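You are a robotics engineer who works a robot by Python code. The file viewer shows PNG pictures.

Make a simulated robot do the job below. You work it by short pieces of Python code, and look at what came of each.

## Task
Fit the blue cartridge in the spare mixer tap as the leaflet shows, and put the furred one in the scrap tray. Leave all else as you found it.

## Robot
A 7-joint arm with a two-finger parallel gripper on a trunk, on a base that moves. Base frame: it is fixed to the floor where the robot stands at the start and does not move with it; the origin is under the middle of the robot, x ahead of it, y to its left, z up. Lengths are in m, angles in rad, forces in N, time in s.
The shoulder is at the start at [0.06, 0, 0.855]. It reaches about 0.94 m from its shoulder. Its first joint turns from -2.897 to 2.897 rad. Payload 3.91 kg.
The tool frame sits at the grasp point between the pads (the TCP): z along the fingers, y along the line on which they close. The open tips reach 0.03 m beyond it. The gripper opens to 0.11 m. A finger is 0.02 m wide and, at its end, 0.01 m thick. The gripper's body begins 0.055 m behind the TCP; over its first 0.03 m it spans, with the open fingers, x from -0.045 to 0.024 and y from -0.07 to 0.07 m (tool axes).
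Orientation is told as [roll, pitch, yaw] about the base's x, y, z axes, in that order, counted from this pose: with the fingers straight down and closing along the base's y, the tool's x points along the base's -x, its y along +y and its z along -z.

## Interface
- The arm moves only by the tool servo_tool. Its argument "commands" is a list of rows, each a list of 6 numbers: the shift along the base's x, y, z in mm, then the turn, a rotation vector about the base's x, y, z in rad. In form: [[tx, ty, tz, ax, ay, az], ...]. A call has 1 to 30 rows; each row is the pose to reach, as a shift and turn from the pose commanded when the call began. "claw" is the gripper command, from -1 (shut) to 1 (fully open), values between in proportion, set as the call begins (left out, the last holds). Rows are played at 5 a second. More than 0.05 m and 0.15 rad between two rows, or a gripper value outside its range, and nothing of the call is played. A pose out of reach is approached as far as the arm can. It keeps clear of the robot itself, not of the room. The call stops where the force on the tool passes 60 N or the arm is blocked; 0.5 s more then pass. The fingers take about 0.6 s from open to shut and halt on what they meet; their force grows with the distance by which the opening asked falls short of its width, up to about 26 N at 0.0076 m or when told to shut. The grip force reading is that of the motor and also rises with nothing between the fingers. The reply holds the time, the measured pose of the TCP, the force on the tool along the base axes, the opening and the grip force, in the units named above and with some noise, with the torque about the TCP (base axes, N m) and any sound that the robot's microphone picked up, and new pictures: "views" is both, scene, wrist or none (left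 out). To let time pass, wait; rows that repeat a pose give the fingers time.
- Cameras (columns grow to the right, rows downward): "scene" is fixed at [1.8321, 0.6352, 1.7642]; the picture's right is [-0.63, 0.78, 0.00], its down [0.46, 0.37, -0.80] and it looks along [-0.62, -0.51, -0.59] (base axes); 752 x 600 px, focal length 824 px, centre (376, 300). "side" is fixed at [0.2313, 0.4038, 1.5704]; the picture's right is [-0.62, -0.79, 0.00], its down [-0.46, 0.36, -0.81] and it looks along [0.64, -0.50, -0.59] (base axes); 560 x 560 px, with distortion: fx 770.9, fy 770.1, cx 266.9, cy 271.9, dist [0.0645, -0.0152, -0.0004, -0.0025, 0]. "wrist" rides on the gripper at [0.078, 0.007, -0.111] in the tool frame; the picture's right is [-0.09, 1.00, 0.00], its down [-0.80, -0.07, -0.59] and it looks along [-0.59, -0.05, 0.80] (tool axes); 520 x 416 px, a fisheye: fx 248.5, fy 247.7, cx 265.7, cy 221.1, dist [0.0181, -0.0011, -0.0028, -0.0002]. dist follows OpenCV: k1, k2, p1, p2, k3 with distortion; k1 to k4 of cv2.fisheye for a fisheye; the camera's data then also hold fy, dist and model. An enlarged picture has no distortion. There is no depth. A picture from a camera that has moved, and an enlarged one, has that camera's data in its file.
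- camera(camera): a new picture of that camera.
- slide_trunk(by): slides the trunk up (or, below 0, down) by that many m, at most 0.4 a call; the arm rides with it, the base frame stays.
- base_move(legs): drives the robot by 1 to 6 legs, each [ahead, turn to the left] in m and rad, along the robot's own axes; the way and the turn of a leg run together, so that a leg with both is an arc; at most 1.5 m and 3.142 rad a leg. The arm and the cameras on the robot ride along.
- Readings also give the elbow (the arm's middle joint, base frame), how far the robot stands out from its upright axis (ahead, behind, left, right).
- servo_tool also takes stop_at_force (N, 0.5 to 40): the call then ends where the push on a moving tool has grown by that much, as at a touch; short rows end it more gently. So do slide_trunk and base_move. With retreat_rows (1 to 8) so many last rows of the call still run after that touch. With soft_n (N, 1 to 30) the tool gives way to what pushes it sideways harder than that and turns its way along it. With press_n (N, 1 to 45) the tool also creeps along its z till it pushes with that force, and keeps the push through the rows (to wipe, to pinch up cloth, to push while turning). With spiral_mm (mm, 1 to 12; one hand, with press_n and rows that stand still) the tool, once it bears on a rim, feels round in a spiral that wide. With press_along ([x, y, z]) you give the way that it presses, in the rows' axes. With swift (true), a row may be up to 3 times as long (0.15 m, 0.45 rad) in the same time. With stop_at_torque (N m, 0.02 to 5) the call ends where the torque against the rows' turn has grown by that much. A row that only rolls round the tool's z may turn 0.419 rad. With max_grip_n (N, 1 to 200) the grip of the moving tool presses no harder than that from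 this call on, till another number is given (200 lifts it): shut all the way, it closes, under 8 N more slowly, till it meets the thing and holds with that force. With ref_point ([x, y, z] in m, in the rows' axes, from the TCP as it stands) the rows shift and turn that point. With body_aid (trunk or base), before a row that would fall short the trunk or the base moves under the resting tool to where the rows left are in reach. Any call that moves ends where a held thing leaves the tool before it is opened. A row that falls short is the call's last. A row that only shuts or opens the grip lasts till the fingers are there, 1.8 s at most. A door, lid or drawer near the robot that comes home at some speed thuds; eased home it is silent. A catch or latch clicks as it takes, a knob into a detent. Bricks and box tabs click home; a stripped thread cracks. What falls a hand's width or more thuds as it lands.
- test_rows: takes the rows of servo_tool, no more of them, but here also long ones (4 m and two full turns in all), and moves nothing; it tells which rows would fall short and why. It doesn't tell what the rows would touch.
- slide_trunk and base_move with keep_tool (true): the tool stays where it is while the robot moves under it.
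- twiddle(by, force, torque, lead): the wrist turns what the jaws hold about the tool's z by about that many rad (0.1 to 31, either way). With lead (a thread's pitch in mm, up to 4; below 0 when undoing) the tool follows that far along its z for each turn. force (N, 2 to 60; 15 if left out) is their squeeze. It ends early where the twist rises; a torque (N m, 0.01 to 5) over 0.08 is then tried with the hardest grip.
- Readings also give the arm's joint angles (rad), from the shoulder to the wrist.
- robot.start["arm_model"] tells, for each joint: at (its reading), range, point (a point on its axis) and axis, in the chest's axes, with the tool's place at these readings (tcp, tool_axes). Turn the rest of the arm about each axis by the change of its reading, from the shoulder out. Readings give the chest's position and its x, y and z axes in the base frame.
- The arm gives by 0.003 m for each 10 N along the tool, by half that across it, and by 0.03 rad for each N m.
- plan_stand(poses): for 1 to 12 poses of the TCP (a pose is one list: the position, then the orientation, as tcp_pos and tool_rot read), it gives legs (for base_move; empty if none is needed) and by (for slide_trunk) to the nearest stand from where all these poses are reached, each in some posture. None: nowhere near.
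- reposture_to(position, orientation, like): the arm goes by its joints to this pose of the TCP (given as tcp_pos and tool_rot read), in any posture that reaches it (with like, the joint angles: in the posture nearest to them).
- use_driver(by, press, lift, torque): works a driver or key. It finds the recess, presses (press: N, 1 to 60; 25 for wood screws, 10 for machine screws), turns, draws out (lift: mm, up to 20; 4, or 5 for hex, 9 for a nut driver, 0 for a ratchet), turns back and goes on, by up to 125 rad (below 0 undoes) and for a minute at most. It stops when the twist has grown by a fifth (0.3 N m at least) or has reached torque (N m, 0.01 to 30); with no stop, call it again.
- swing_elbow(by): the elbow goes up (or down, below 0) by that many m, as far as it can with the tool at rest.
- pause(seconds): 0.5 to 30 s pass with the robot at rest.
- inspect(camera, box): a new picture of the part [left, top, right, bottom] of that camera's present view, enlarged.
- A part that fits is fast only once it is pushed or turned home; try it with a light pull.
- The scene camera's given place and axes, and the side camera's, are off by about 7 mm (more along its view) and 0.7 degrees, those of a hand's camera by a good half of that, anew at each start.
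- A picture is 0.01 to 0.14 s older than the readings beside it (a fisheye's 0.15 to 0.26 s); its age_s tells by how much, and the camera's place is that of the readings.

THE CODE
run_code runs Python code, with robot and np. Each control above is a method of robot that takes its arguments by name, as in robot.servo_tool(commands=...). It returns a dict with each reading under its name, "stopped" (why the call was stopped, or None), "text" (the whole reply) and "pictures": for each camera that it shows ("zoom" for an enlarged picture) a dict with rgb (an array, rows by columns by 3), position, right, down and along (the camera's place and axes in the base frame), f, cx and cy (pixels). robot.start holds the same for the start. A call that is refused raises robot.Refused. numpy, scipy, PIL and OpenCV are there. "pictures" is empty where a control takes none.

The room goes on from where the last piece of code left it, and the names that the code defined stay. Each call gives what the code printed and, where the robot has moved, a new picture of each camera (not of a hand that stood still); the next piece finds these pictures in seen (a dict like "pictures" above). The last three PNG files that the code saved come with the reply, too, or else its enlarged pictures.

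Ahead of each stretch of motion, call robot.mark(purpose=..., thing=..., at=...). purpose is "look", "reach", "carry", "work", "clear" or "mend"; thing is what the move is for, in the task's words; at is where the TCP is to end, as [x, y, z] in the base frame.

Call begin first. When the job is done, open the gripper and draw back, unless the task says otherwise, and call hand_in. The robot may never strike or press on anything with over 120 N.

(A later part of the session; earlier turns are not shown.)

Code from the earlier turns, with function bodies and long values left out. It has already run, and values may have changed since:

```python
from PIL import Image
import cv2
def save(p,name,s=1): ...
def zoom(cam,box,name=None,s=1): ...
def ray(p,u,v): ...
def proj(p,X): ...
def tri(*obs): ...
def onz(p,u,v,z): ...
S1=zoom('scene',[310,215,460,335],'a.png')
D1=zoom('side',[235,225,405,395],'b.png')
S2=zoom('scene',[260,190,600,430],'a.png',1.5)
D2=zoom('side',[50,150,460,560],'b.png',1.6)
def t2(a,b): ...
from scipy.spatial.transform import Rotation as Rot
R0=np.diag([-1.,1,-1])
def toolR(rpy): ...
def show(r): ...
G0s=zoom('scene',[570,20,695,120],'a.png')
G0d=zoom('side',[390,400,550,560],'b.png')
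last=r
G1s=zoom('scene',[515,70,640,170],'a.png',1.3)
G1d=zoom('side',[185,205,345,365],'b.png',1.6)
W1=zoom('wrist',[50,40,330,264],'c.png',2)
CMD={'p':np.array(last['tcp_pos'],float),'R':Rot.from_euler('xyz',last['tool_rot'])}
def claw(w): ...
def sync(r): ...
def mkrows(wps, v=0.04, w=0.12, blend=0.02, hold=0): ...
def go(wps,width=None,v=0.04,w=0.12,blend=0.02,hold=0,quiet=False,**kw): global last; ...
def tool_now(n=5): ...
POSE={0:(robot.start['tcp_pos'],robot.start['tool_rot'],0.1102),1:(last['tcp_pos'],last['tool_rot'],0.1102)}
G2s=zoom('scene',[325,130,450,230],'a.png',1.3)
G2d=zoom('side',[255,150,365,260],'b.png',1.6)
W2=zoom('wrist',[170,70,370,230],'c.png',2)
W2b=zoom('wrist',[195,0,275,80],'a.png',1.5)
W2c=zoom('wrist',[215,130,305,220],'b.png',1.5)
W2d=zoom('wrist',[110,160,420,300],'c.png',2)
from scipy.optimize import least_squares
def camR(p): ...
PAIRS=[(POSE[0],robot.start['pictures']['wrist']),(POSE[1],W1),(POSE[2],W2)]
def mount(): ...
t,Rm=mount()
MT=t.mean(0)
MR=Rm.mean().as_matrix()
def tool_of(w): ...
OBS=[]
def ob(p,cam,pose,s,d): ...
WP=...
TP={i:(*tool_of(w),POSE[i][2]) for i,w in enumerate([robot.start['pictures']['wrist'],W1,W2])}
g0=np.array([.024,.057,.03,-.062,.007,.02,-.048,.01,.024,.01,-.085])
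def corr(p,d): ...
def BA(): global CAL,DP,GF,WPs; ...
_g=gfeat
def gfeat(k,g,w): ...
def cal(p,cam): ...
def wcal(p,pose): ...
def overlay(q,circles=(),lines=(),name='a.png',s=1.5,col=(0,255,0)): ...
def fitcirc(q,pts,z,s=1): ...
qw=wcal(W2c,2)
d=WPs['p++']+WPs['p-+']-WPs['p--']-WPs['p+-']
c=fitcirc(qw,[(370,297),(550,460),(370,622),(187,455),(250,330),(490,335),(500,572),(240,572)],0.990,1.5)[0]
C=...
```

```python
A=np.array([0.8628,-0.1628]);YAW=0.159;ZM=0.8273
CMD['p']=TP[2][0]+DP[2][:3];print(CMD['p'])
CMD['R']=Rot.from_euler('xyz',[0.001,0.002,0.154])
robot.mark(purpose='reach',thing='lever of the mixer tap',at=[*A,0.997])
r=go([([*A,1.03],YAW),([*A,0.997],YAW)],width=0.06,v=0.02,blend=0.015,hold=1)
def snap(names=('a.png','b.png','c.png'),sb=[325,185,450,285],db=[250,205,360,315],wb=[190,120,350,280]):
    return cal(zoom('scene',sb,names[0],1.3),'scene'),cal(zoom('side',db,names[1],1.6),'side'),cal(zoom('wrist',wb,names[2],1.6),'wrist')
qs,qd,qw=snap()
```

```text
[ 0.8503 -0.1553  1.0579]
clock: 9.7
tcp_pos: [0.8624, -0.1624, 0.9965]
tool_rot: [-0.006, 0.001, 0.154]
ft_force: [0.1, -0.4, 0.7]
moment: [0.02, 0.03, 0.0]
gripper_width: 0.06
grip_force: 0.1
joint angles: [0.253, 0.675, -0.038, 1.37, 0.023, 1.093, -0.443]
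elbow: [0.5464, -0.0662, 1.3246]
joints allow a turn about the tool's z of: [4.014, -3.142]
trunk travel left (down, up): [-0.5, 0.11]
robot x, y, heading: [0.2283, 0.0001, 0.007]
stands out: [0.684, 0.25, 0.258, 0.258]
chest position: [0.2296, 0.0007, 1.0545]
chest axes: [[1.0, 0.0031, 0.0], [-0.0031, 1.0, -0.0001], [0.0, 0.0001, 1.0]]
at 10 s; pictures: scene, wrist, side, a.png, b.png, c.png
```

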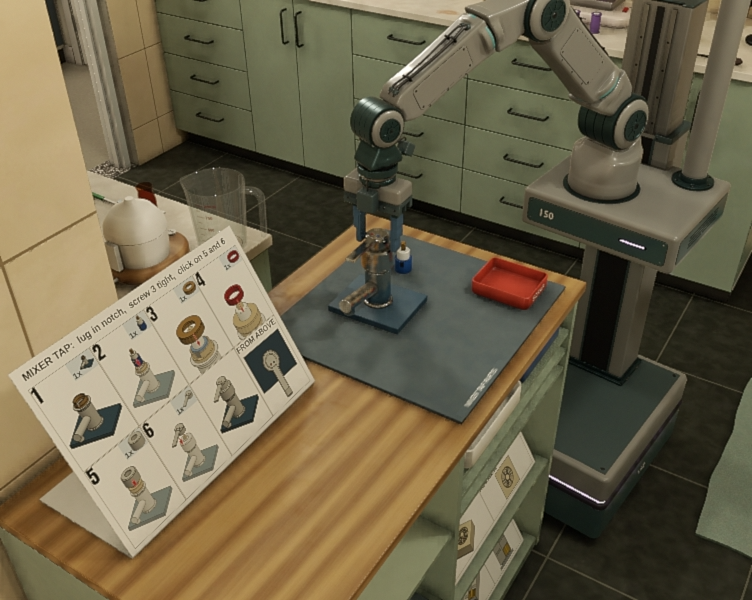

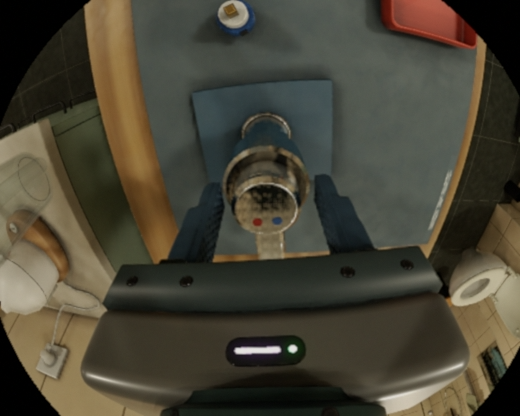

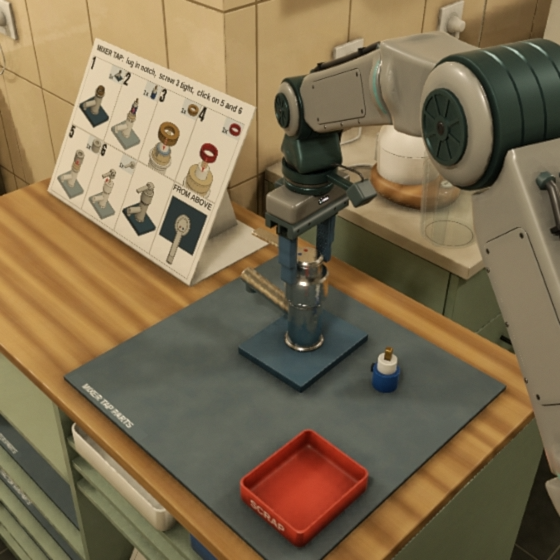

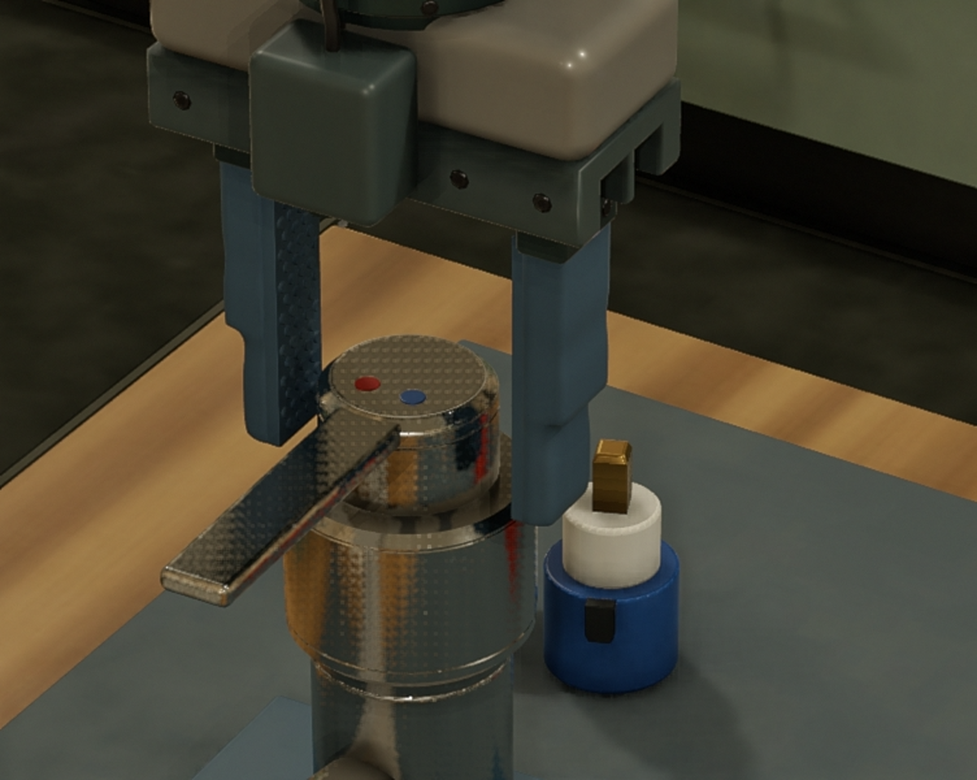

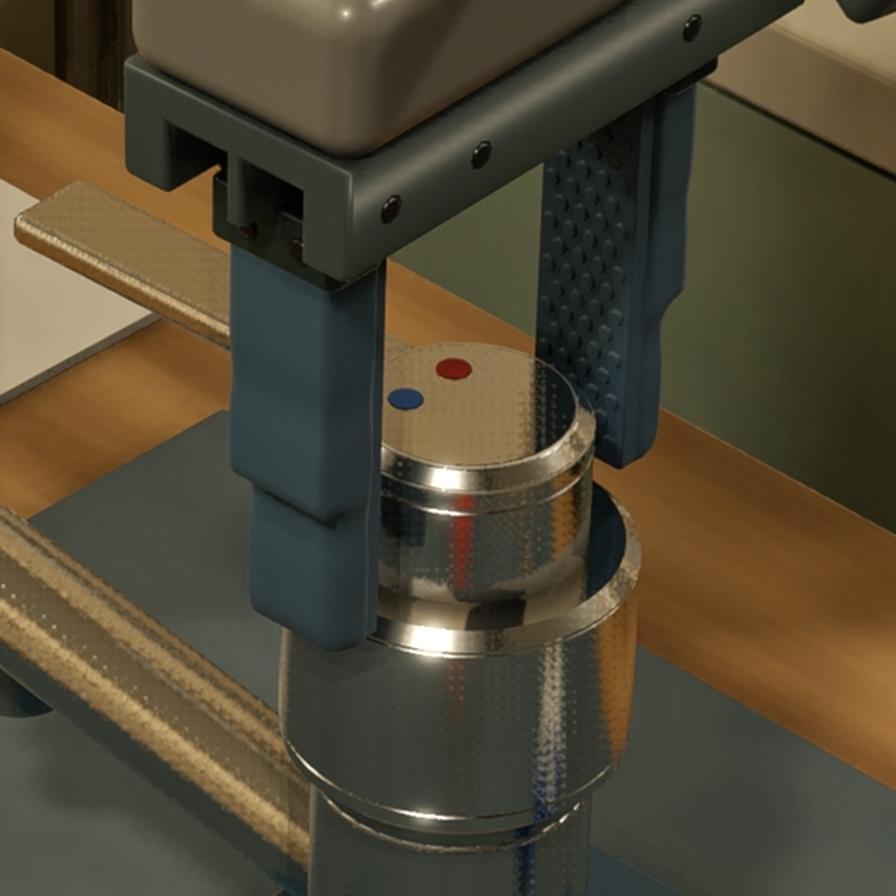

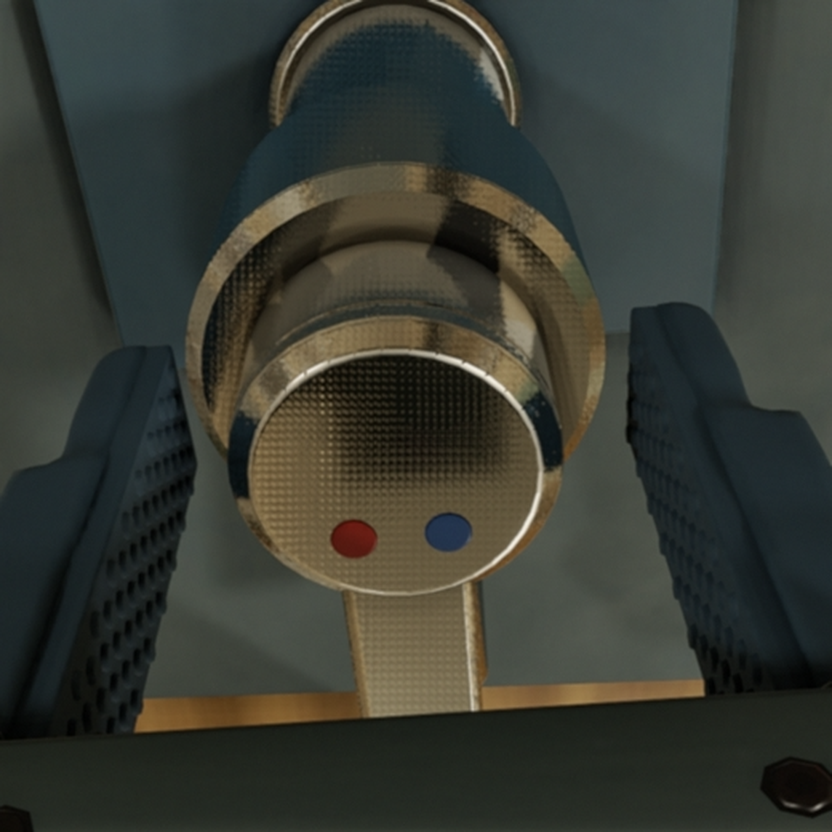

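```python
def intool(p):
    # wrist zoom with the camera placed in a hand frame (x ahead, y left, z up, origin TCP)
    q=dict(p);q['position']=R0@MT;M=R0@MR;q['right'],q['down'],q['along']=M.T
    return corr(q,CAL['wrist'])
qt=intool(qw)
print(fitcirc(qt,[(393,352),(541,475),(400,594),(250,478),(300,378),(490,380),(500,560),(295,560)],-0.0065,1.6))
ob(zoom('scene',[325,185,450,285]),'scene',3,1.3,{'rf-o':(182,100),'rf+i':(459,179),'rf+o':(542,202),'tf-':(277,445,2),'red':(367,383.5),'blue':(413,397)})
ob(zoom('side',[250,205,360,315]),'side',3,1.6,{'rb+o':(391,208),'rb+i':(481,155),'rb-i':(692,28),'tb-':(620,468,2),'red':(453.5,369),'blue':(405.5,398.5)})
w3=zoom('wrist',[190,120,350,280]);ob(w3,'wrist',3,1.6,{'red':(354,538.5,.6),'blue':(448.5,532,.6),'tb-':(169,346,1.5),'tf-':(197,465,1.5),'tb+':(632,308,1.5),'tf+':(628,432,1.5)})
TP[3]=(*tool_of(w3),0.06);BA();print(TP[3][0]+DP[3][:3])
W3b=zoom('wrist',[195,0,275,60],'a.png',1.5)
```

```text
(array([-0.0008, -0.0012]), np.float64(0.03553886268060129), np.float64(0.00016636995774720634))
scene 2 fb [-0.176  -1.7988]
wrist 1 p-- [-1.7831  1.4629]
side 3 rb-i [-0.1343 -1.601 ]
rms 0.545074517153095
[[ 0.0012 -0.0037 -0.0003  0.0003 -0.0082  0.0103]
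 [ 0.0041 -0.0026  0.0054  0.0008  0.0005 -0.0017]
 [-0.0021 -0.0005 -0.0027  0.0048  0.0027  0.0009]] [ 0.0232  0.0459  0.0252 -0.064   0.0055  0.0161 -0.0485  0.0096  0.0247
  0.0064 -0.088 ]
red [ 0.871  -0.1674  0.9903] [0.4392 0.3086 0.384 ]
blue [ 0.8691 -0.1556  0.9903] [0.4346 0.3021 0.3823]
stem [ 0.7354 -0.2001  0.8924] [0.5209 0.5311 0.7331]
p-- [ 0.8154 -0.2451  0.8401] [0.712  0.7537 0.8038]
p-+ [ 0.7924 -0.0988  0.8405] [0.6296 0.5768 0.7207]
p++ [ 0.9087 -0.0799  0.8402] [0.7386 0.6055 0.671 ]
p+- [ 0.9321 -0.2264  0.8403] [0.8226 0.7336 0.7483]
m++ [1.0183 0.1358 0.8272] [0.9622 0.771  0.8896]
m-+ [0.5868 0.0846 0.8272] [1.1856 0.9556 0.9406]
m-- [ 0.6342 -0.3273  0.8272] [1.7023 2.3662 1.0652]
T-+ [0.5393 0.1063 0.82  ] [1.2481 1.1008 1.5761]
T-- [ 0.598  -0.4057  0.82  ] [1.4625 1.9941 1.5896]
{0: array([ 0.    ,  0.0001,  0.0002,  0.0001,  0.0001, -0.0003]), 1: array([ 0.0002, -0.    , -0.0011, -0.0001, -0.0003,  0.0002]), 2: array([-0.0009, -0.0001,  0.0006,  0.0014,  0.002 ,  0.0002]), 3: array([ 0.0004,  0.0001, -0.0001, -0.0005, -0.001 ,  0.0001])}
[ 0.8621 -0.1613  0.9971]
at 10 s; pictures: a.png
```

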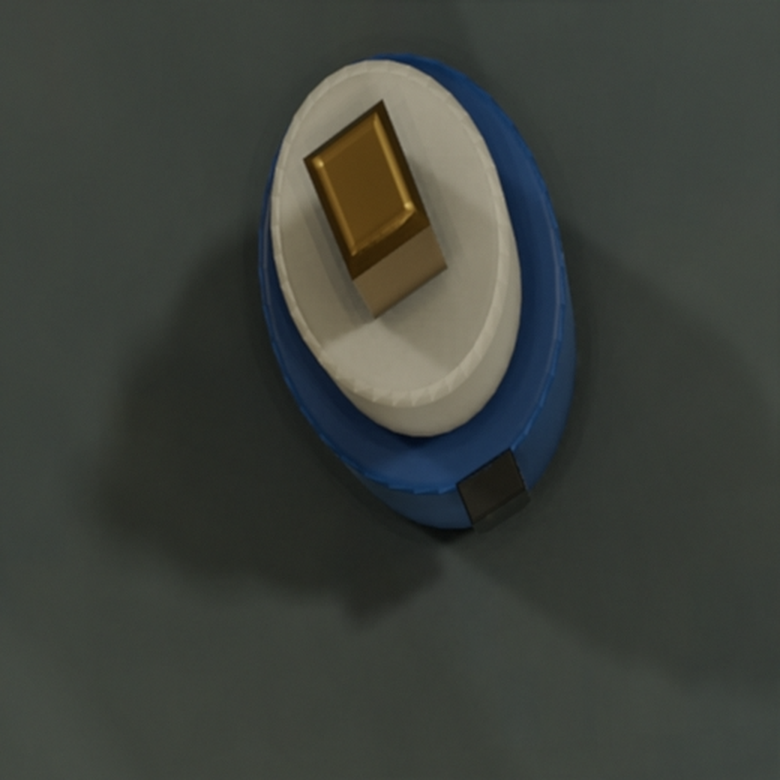

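```python
A=np.array([0.8621,-0.1628])
def brief(r):
    keep=('clock','tcp_pos','tool_rot','ft_force','moment','gripper_width','grip_force')
    skip=('joint angles','elbow','joints allow','trunk travel','robot x','stands out','chest ')
    print(' | '.join(l for l in r['text'].split('\n') if not l.startswith(skip)))
def go(wps,width=None,v=0.04,w=0.12,blend=0.02,hold=0,**kw):
    global last
    rows,p,R=mkrows(wps,v,w,blend,hold)
    assert len(rows)<=30,len(rows)
    if width is not None: kw['claw']=claw(width)
    r=robot.servo_tool(commands=rows,**kw); last=r
    if r['stopped']: sync(r); print('STOPPED',r['stopped'])
    else: CMD['p']=p;CMD['R']=R
    brief(r);return r
def grip(width,d=(0,0,0),n=1,**kw):
    global last
    r=robot.servo_tool(commands=[[d[0],d[1],d[2],0,0,0]]*n,claw=claw(width),**kw);last=r
    CMD['p']=CMD['p']+np.array(d)/1000
    if r['stopped']: sync(r); print('STOPPED',r['stopped'])
    brief(r);return r
r=grip(0,d=(-0.3,-1.0,0),n=5)
LEV_GRIP=(CMD['p'].copy(),r['tcp_pos'],r['tool_rot'])
robot.mark(purpose='work',thing='lever of the mixer tap',at=[*A,1.03])
r=go([(CMD['p']+[0,0,0.010],YAW)],v=0.003)
qs,qd,qw=snap(sb=[315,190,465,340],db=[235,225,405,395])
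```

```text
clock: 10.8 | tcp_pos: [0.8636, -0.1624, 0.9975] | tool_rot: [-0.005, 0.001, 0.162] | ft_force: [0.1, 0.5, -0.2] | mean force: [0.09, -0.19, 0.04] | moment: [0.02, 0.03, 0.02] | gripper_width: 0.041 | grip_force: 26.2 | heard: pop
clock: 12.1 | tcp_pos: [0.862, -0.1631, 1.0063] | tool_rot: [-0.005, -0.001, 0.162] | ft_force: [-0.5, -0.6, -0.6] | moment: [-0.05, 0.06, 0.01] | gripper_width: 0.041 | grip_force: 26.4
at 12 s; pictures: scene, wrist, side, a.png, b.png, c.png
```

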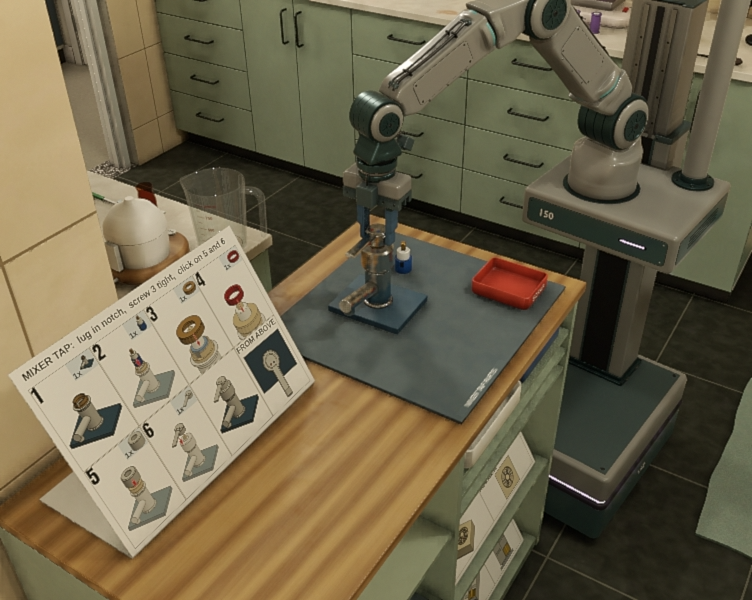

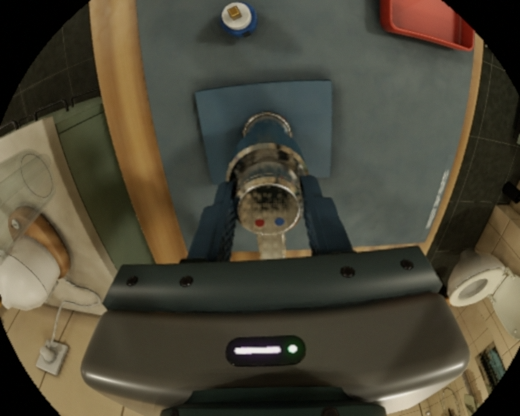

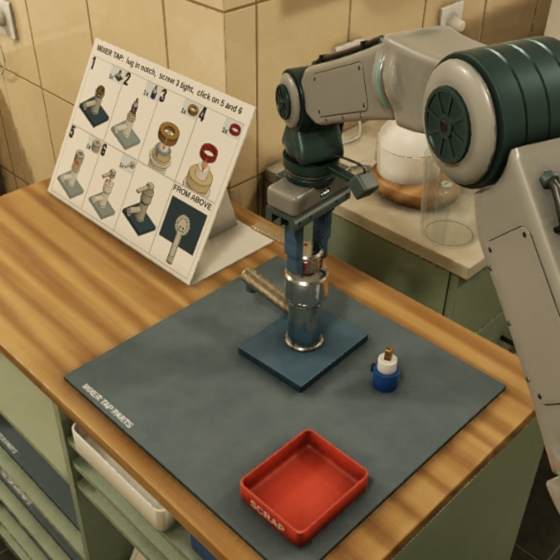

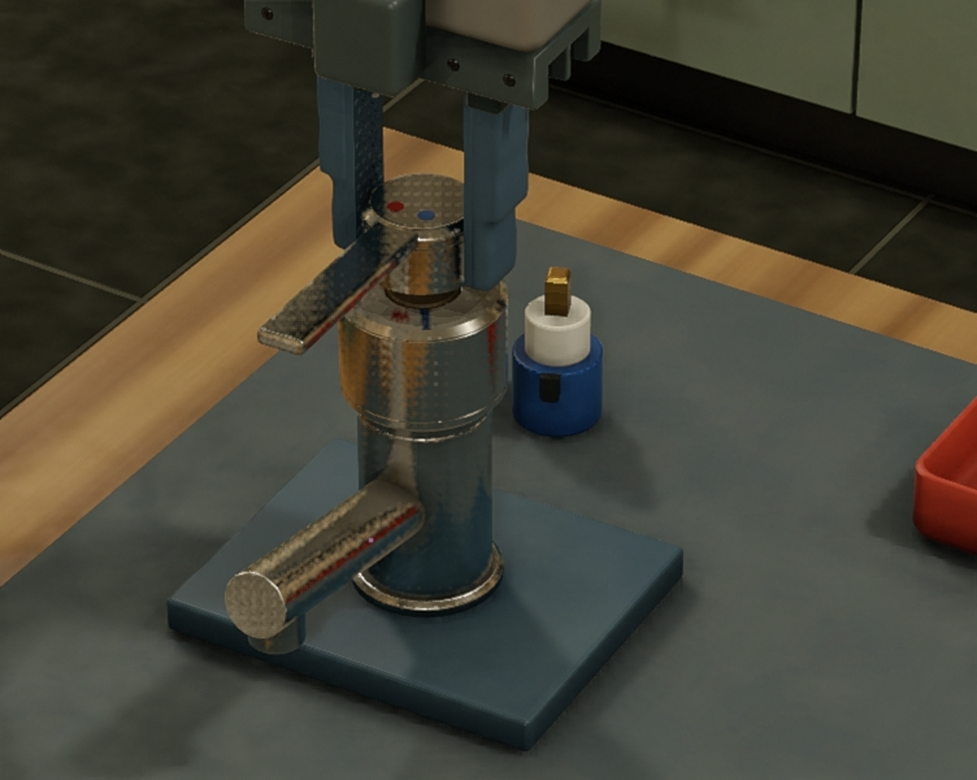

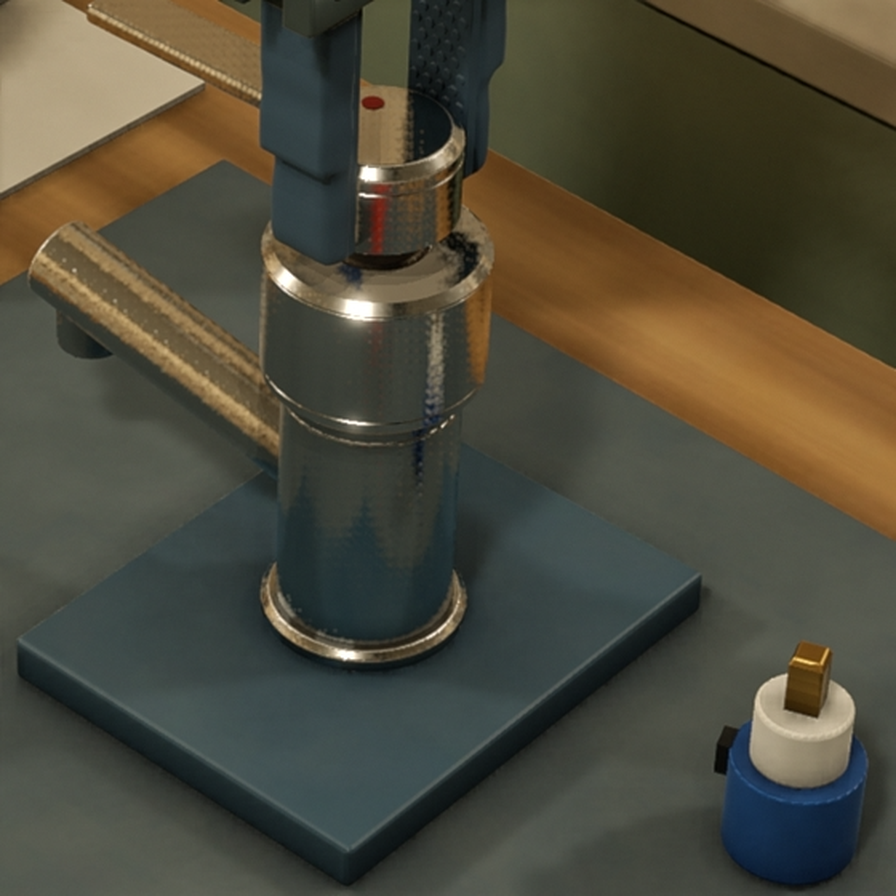

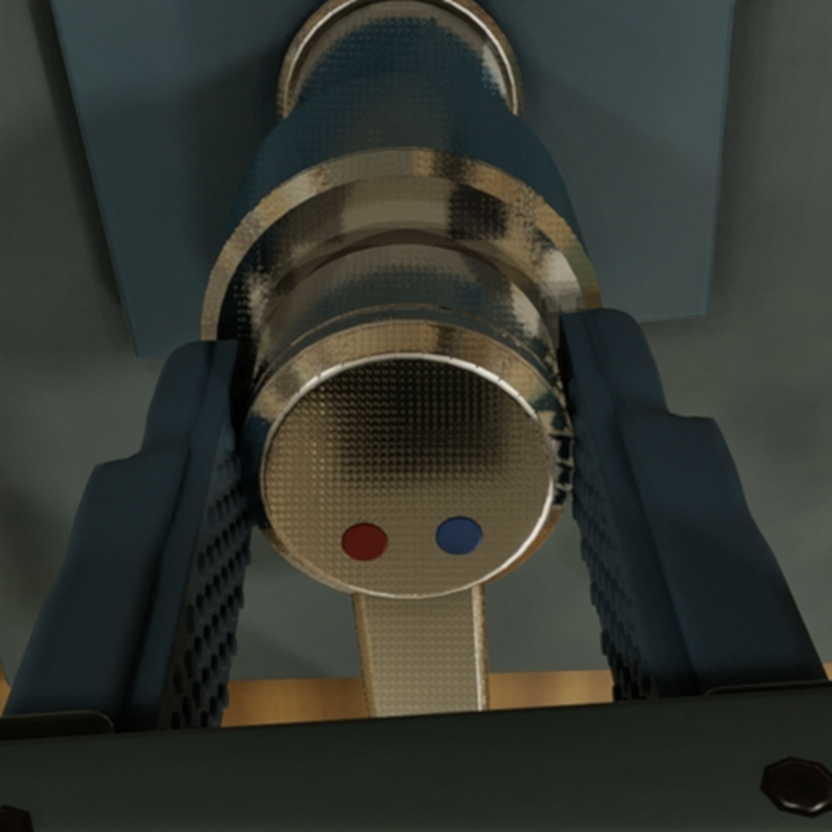

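```python
LEV=np.array([0.895,0.07])
robot.mark(purpose='carry',thing='lever of the mixer tap',at=[*LEV,0.861])
r=go([([*A,1.045],YAW),([0.88,-0.04,1.035],YAW),([*LEV,0.95],YAW),([*LEV,0.875],YAW)],v=0.035,blend=0.03)
qs=cal(zoom('scene',[400,290,525,390],'a.png',1.3),'scene');qd=cal(zoom('side',[255,225,355,325],'b.png',1.6),'side');qs2=cal(zoom('scene',[325,205,450,305],'c.png',1.3),'scene')
```

```text
clock: 15.1 | tcp_pos: [0.8924, 0.0699, 0.8757] | tool_rot: [-0.002, -0.005, 0.162] | ft_force: [-0.2, 0.2, -1.1] | moment: [-0.02, 0.01, 0.02] | gripper_width: 0.041 | grip_force: 26.4
at 15 s; pictures: scene, wrist, side, a.png, b.png, c.png
```

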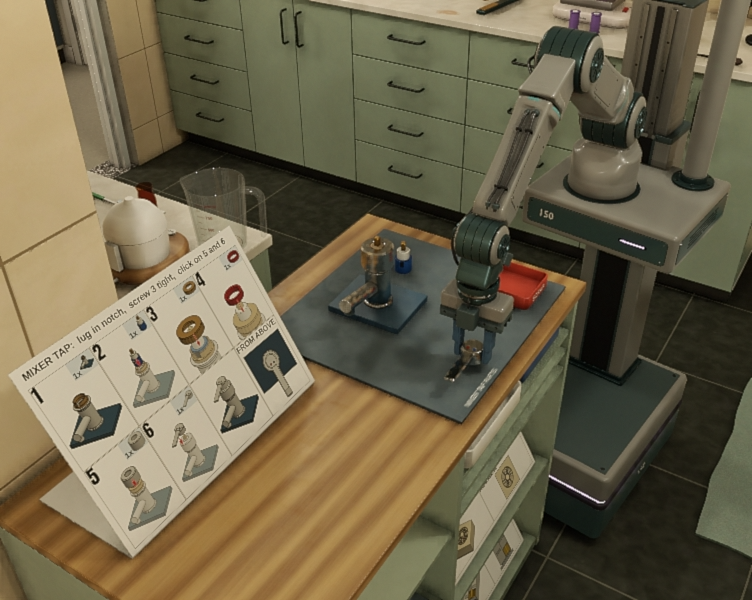

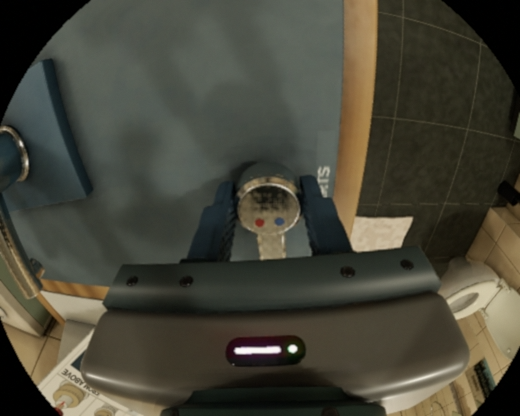

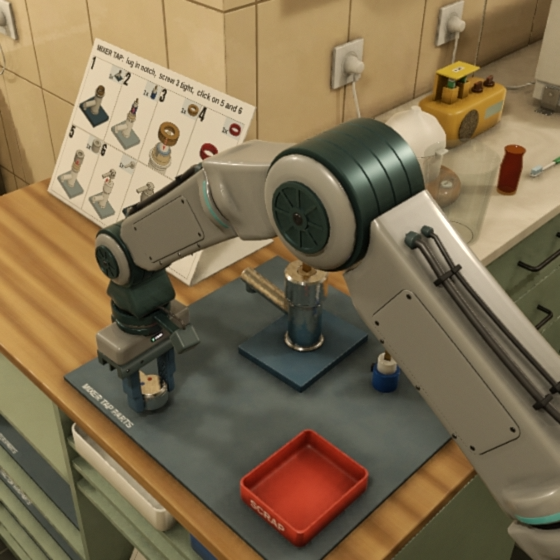

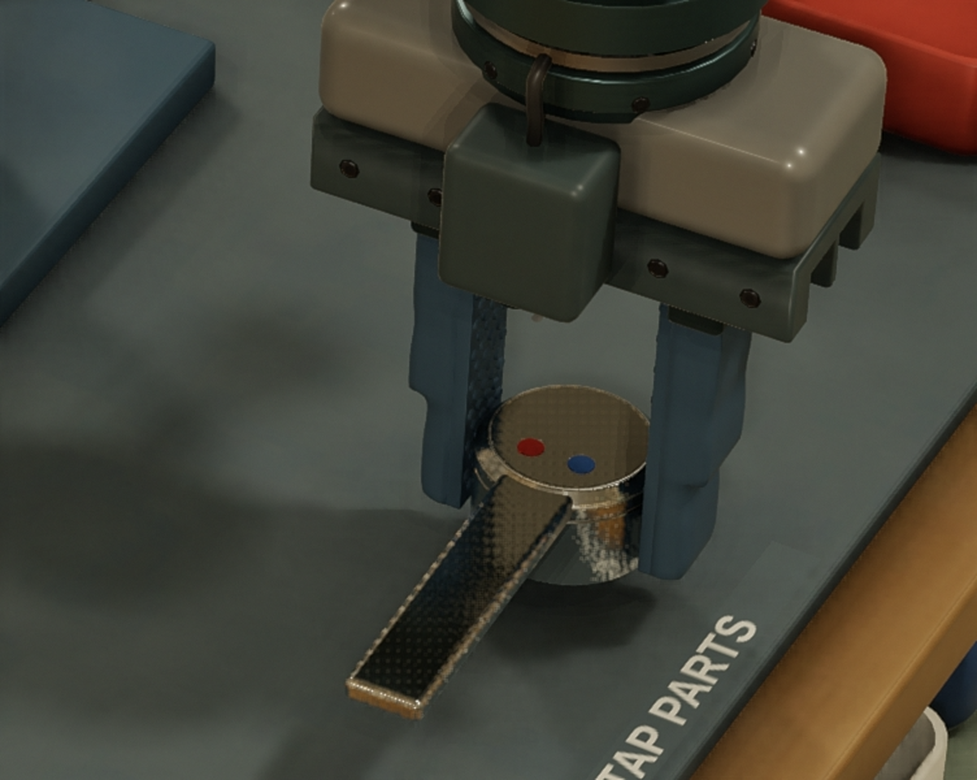

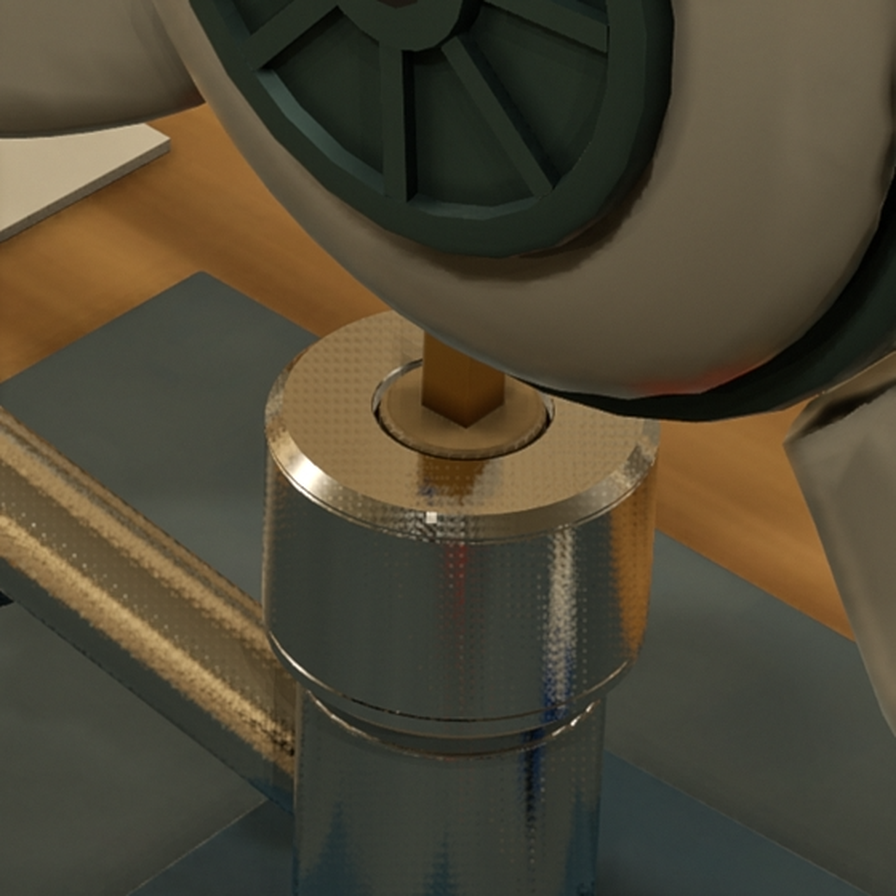

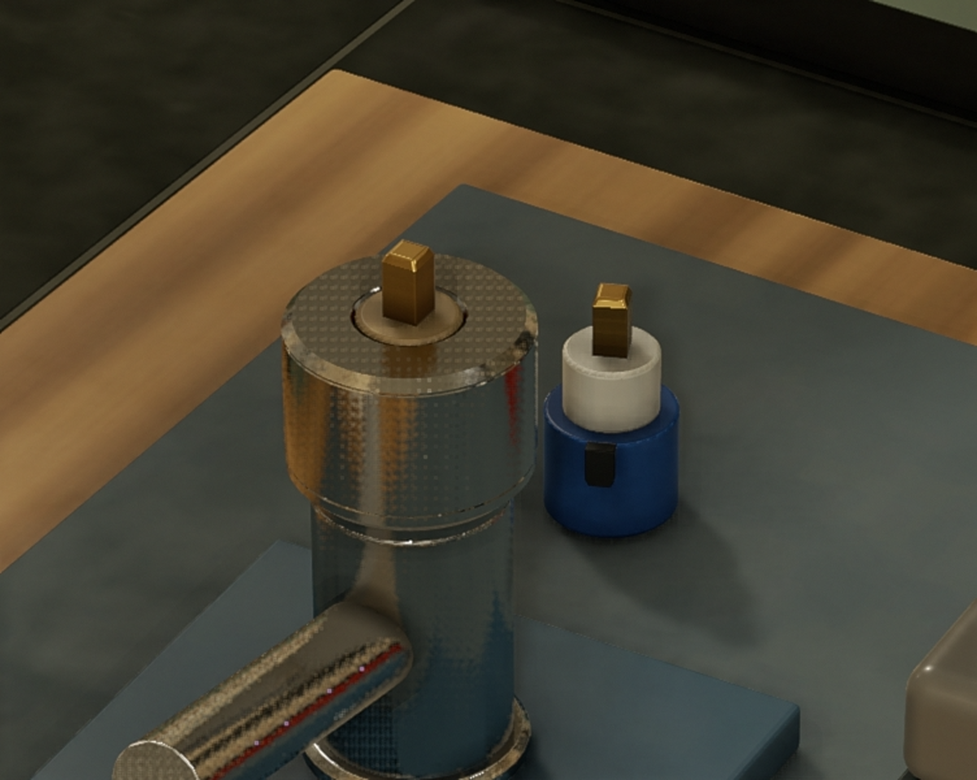

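```python
r=go([([*LEV,0.856],YAW)],v=0.004,stop_at_force=2.5)
LEV_PUT=(np.array(r['tcp_pos']),r['tool_rot'],CMD['p'].copy())
```

```text
STOPPED stopped in row 7: the force on the tool changed by as much as was asked; the commanded pose now lies on the row's line, as far along as the tool got
clock: 17.1 | tcp_pos: [0.8963, 0.0706, 0.8589] | tool_rot: [-0.004, -0.003, 0.162] | ft_force: [-0.4, -0.3, 0.7] | moment: [-0.07, 0.04, 0.02] | gripper_width: 0.041 | grip_force: 26.1 | stopped in row 7: the force on the tool changed by as much as was asked; the commanded pose now lies on the row's line, as far along as the tool got
at 17 s; pictures: scene, wrist, side
```

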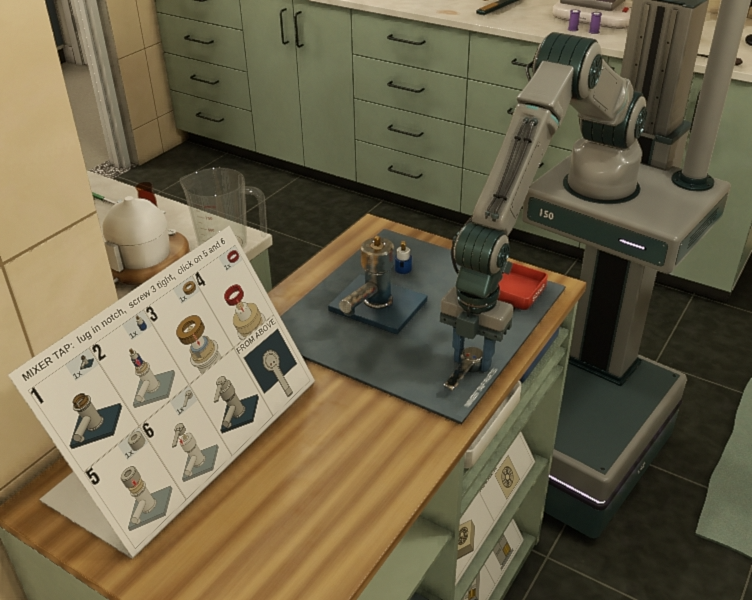

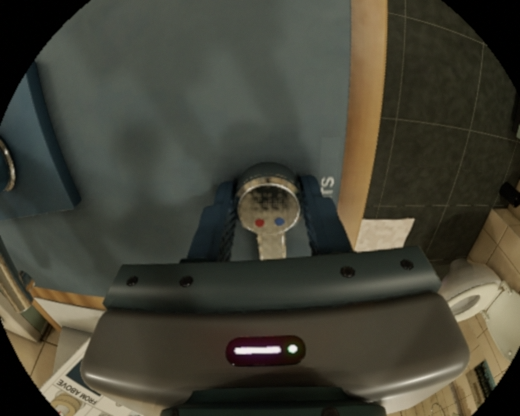

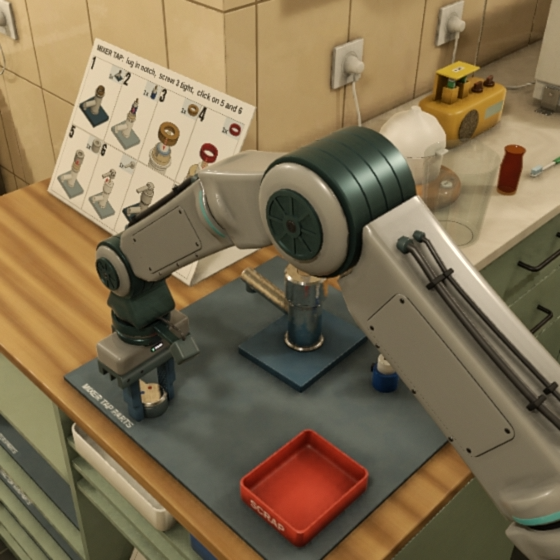

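```python
CMD['p']=np.array([*LEV,0.8592]);CMD['R']=Rot.from_euler('z',YAW)
def go(wps,width=None,v=0.04,w=0.12,blend=0.02,hold=0,pre=0,**kw):
    global last
    rows,p,R=mkrows(wps,v,w,blend,hold)
    rows=[[0]*6]*pre+rows
    assert len(rows)<=30,len(rows)
    if width is not None: kw['claw']=claw(width)
    p0=CMD['p'].copy();Rs=CMD['R']
    r=robot.servo_tool(commands=rows,**kw); last=r
    if r['stopped']:
        X=np.array([[0]*6]+rows,float);t=np.linspace(0,len(X)-1,600)
        Y=np.array([np.interp(t,np.arange(len(X)),X[:,k]) for k in range(6)]).T
        rv=(Rot.from_euler('xyz',r['tool_rot'])*Rs.inv()).as_rotvec()
        i=np.argmin(np.linalg.norm(p0+Y[:,:3]/1000-r['tcp_pos'],axis=1)+0.02*np.linalg.norm(Y[:,3:]-rv,axis=1))
        CMD['p']=p0+Y[i,:3]/1000;CMD['R']=Rot.from_rotvec(Y[i,3:])*Rs
    else: CMD['p']=p;CMD['R']=R
    brief(r);return r
SCR=['rf-o','rf+i','rf+o'];SDR=['rb+o','rb+i','rb-i','rb-o']
def blob(p,uv,rad):
    g=p['rgb'].astype(float);g=g[...,1]
    g=cv2.GaussianBlur(g,(0,0),0.7);c=np.array(uv,float)
    H,W=g.shape;yy,xx=np.mgrid[:H,:W]
    if not(15<c[0]<W-15 and 15<c[1]<H-15): return None
    dog=cv2.GaussianBlur(g,(0,0),rad*0.65)/np.maximum(cv2.medianBlur(g.astype(np.uint8),2*int(rad*2.2)+1),5)
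    m=np.hypot(xx-c[0],yy-c[1])<rad*1.6
    i=np.argmin(np.where(m,dog,9));c=np.array([xx.ravel()[i],yy.ravel()[i]],float)
    if dog.ravel()[i]>0.8: return None
    for _ in range(3):
        d=np.hypot(xx-c[0],yy-c[1]);bg=np.median(g[(d>rad*1.3)&(d<rad*1.7)])
        m=((d<rad*1.4)&(g<bg*0.72)).astype(np.uint8)
        if m.sum()<8: return None
        h=cv2.convexHull(cv2.findNonZero(m));M=cv2.moments(h)
        if M['m00']<5: return None
        c=np.array([M['m10'],M['m01']])/M['m00']
    return c
def truepose(r=None,verbose=True):
    r=r or last;t=np.array(r['tcp_pos']);T=toolR(r['tool_rot']);O=[]
    for cam,keys,hw in (('scene',SCR,(62.5,50)),('side',SDR,(55,55))):
        c=proj(cal(robot.start['pictures'][cam],cam),t+T@[0,0,-0.05])
        q=cal(zoom(cam,[int(c[0]-hw[0]),int(c[1]-hw[1]),int(c[0]+hw[0]),int(c[1]+hw[1])]),cam)
        for k in keys:
            X=t+T@gfeat(k,GF,0);rad=0.0019*q['f']/np.linalg.norm(X-q['position'])
            b=blob(q,proj(q,X),rad)
            if b is not None: O.append((q,k,b))
    def res(x):
        T2=Rot.from_rotvec(x[3:]).as_matrix()@T
        return np.r_[np.ravel([proj(q,t+x[:3]+T2@gfeat(k,GF,0))-b for q,k,b in O])/0.7,x[:3]/0.0012,x[3:]/0.0012]
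    s=least_squares(res,np.zeros(6),x_scale=1e-3,loss='soft_l1')
    if verbose: print('true',t+s.x[:3],'cmd',CMD['p'],'n',len(O),'maxres',np.abs(s.fun).max().round(1))
    return t+s.x[:3],Rot.from_rotvec(s.x[3:]).as_matrix()@T
LEV_TRUE=truepose()
robot.mark(purpose='clear',thing='lever of the mixer tap',at=[*LEV,0.92])
r=grip(0.058)
robot.mark(purpose='reach',thing='dome of the mixer tap',at=[*A,0.96])
r=go([([*LEV,0.95],YAW),([0.875,-0.06,1.04],YAW),([*A,1.035],YAW),([*A,0.96],YAW)],width=0.078,v=0.035,blend=0.03,hold=1)
truepose()
qs,qd,qw=snap()
```

```text
true [0.8934 0.0717 0.861 ] cmd [0.895  0.07   0.8592] n 6 maxres 25.3
clock: 17.6 | tcp_pos: [0.8964, 0.0708, 0.8588] | tool_rot: [-0.004, -0.003, 0.162] | ft_force: [-0.2, 0.0, 0.2] | mean force: [-0.39, -0.14, 0.37] | moment: [0.0, 0.02, 0.04] | gripper_width: 0.0578 | grip_force: 0.0
clock: 20.8 | tcp_pos: [0.8632, -0.1628, 0.9596] | tool_rot: [-0.004, -0.003, 0.162] | ft_force: [-0.2, -0.2, 0.3] | moment: [-0.03, 0.03, -0.01] | gripper_width: 0.0781 | grip_force: 0.1
true [ 0.8612 -0.1618  0.9597] cmd [ 0.8621 -0.1628  0.96  ] n 7 maxres 1.9
at 21 s; pictures: scene, wrist, side, a.png, b.png, c.png
```

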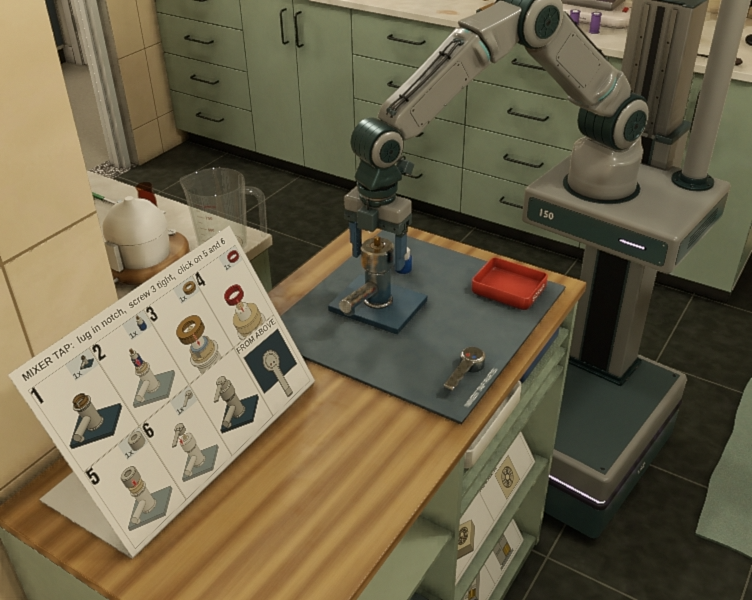

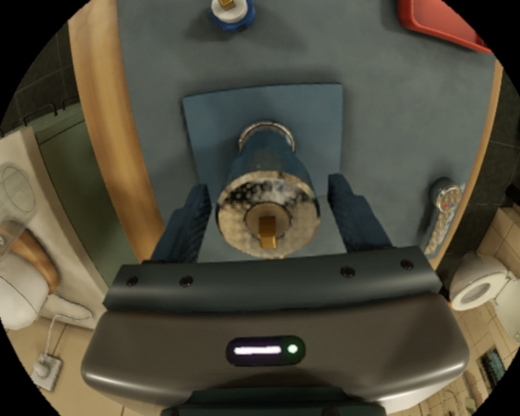

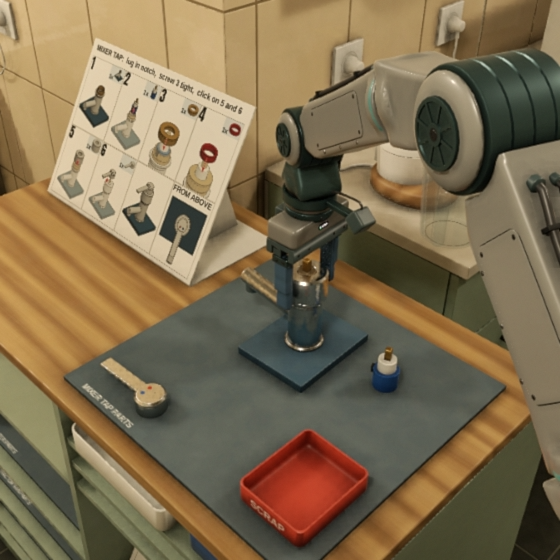

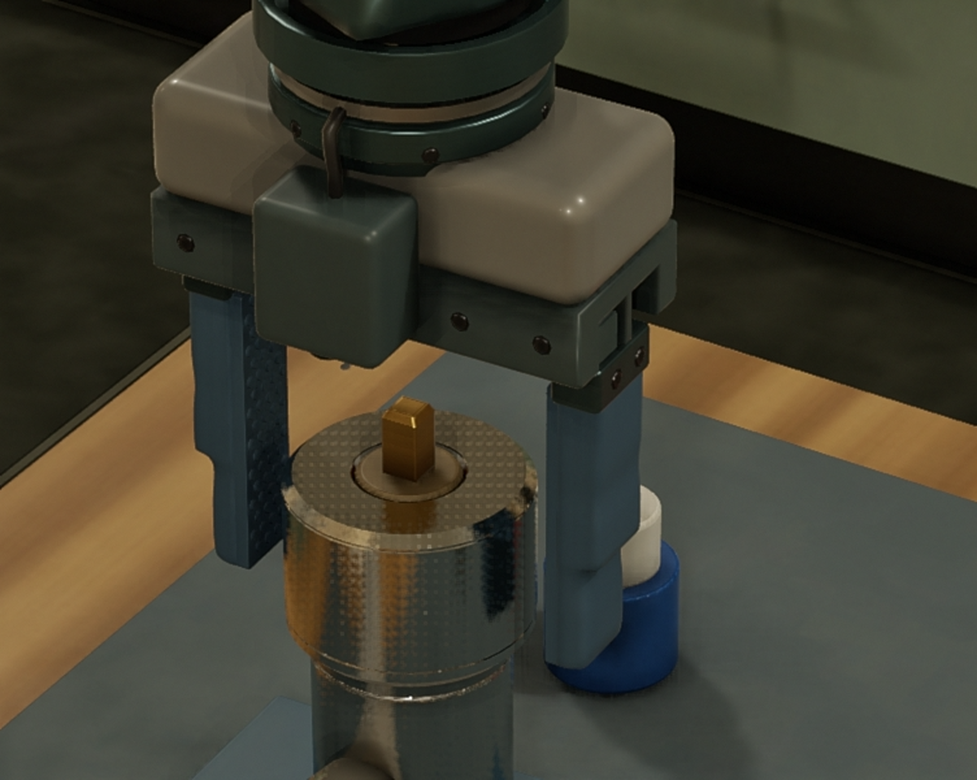

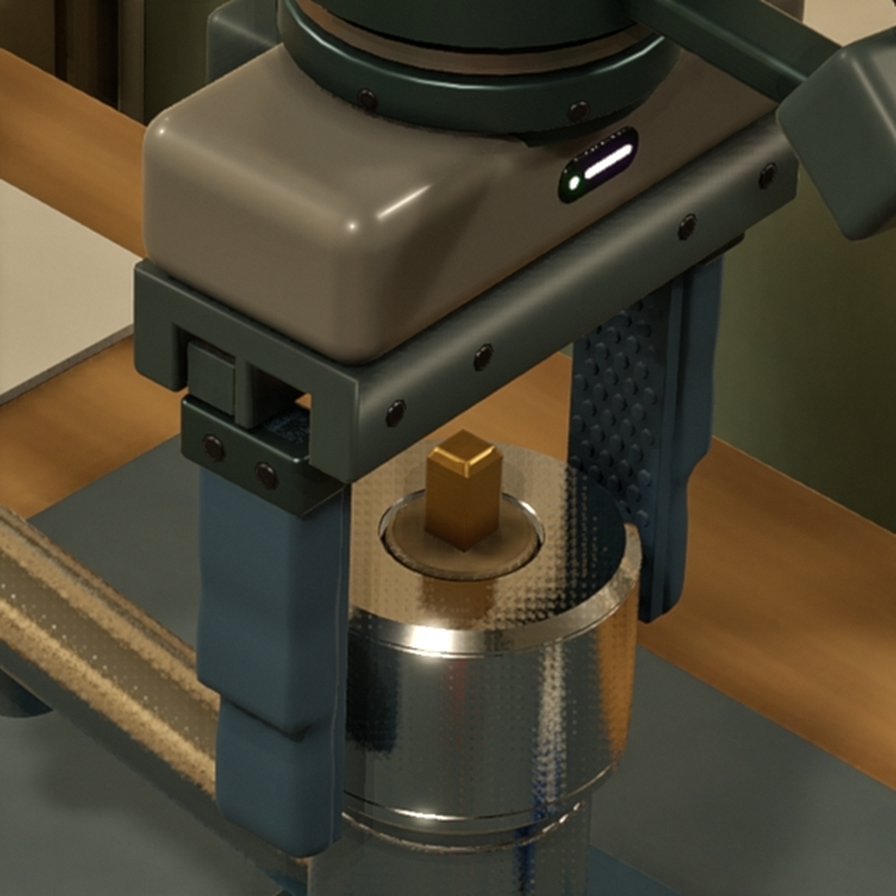

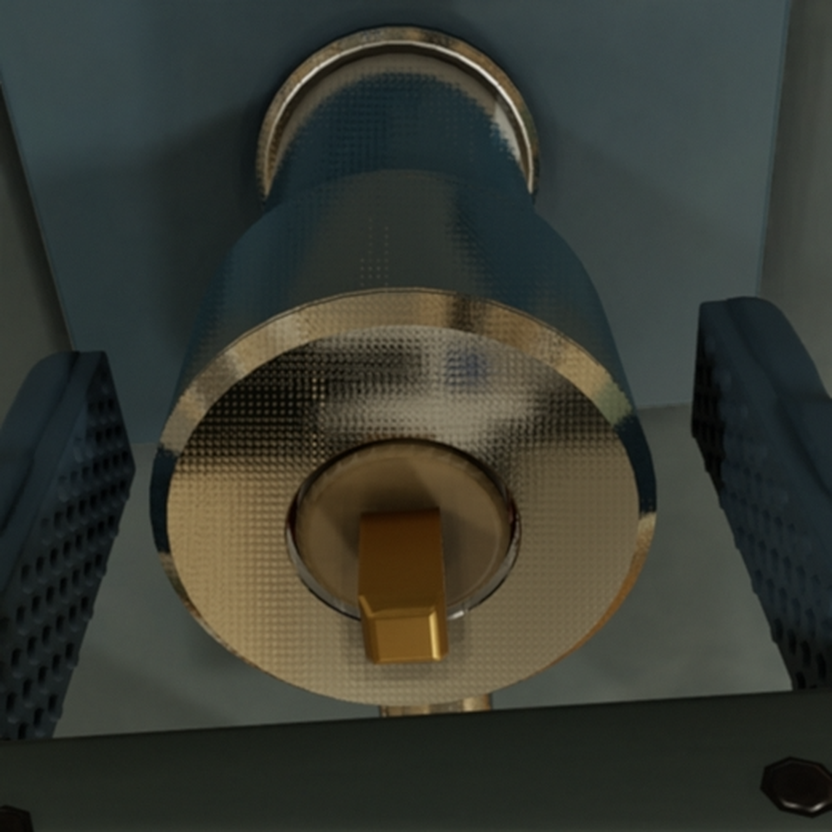

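```python
qt=intool(qw)
c=fitcirc(qt,[(400,325),(640,515),(410,709),(167,515),(250,381),(550,375),(560,655),(260,665)],0.0035,1.6);print(c)
print('stem',tri((qs,408/1.3,407/1.3),(qd,464/1.6,446/1.6)))
r=grip(0,d=(0.4,-0.9,0),n=5)
DOME_GRIP=truepose();DOME_CMD=CMD['p'].copy()
robot.mark(purpose='work',thing='dome of the mixer tap',at=[*A,1.03])
r=go([(CMD['p']+[0,0,0.014],YAW)],v=0.003)
qs,qd,qw=snap(sb=[315,190,465,340],db=[235,225,405,395])
```

```text
(array([ 0.0008, -0.0006]), np.float64(0.05359664784661639), np.float64(0.0003863890961280848))
stem (array([ 0.8624, -0.1627,  0.9817]), [0.0, 0.0])
clock: 22.2 | tcp_pos: [0.8631, -0.1632, 0.9606] | tool_rot: [-0.004, -0.003, 0.162] | ft_force: [-0.9, 1.1, 0.3] | mean force: [-0.25, -0.25, 0.12] | moment: [0.01, -0.04, -0.01] | gripper_width: 0.0579 | grip_force: 25.9
true [ 0.8614 -0.1629  0.9607] cmd [ 0.8625 -0.1637  0.96  ] n 7 maxres 2.5
clock: 23.9 | tcp_pos: [0.8624, -0.1622, 0.9735] | tool_rot: [-0.003, -0.002, 0.162] | ft_force: [0.3, -1.5, -0.7] | moment: [-0.03, -0.04, 0.0] | gripper_width: 0.0579 | grip_force: 26.0 | heard: pop
at 24 s; pictures: scene, wrist, side, a.png, b.png, c.png
```

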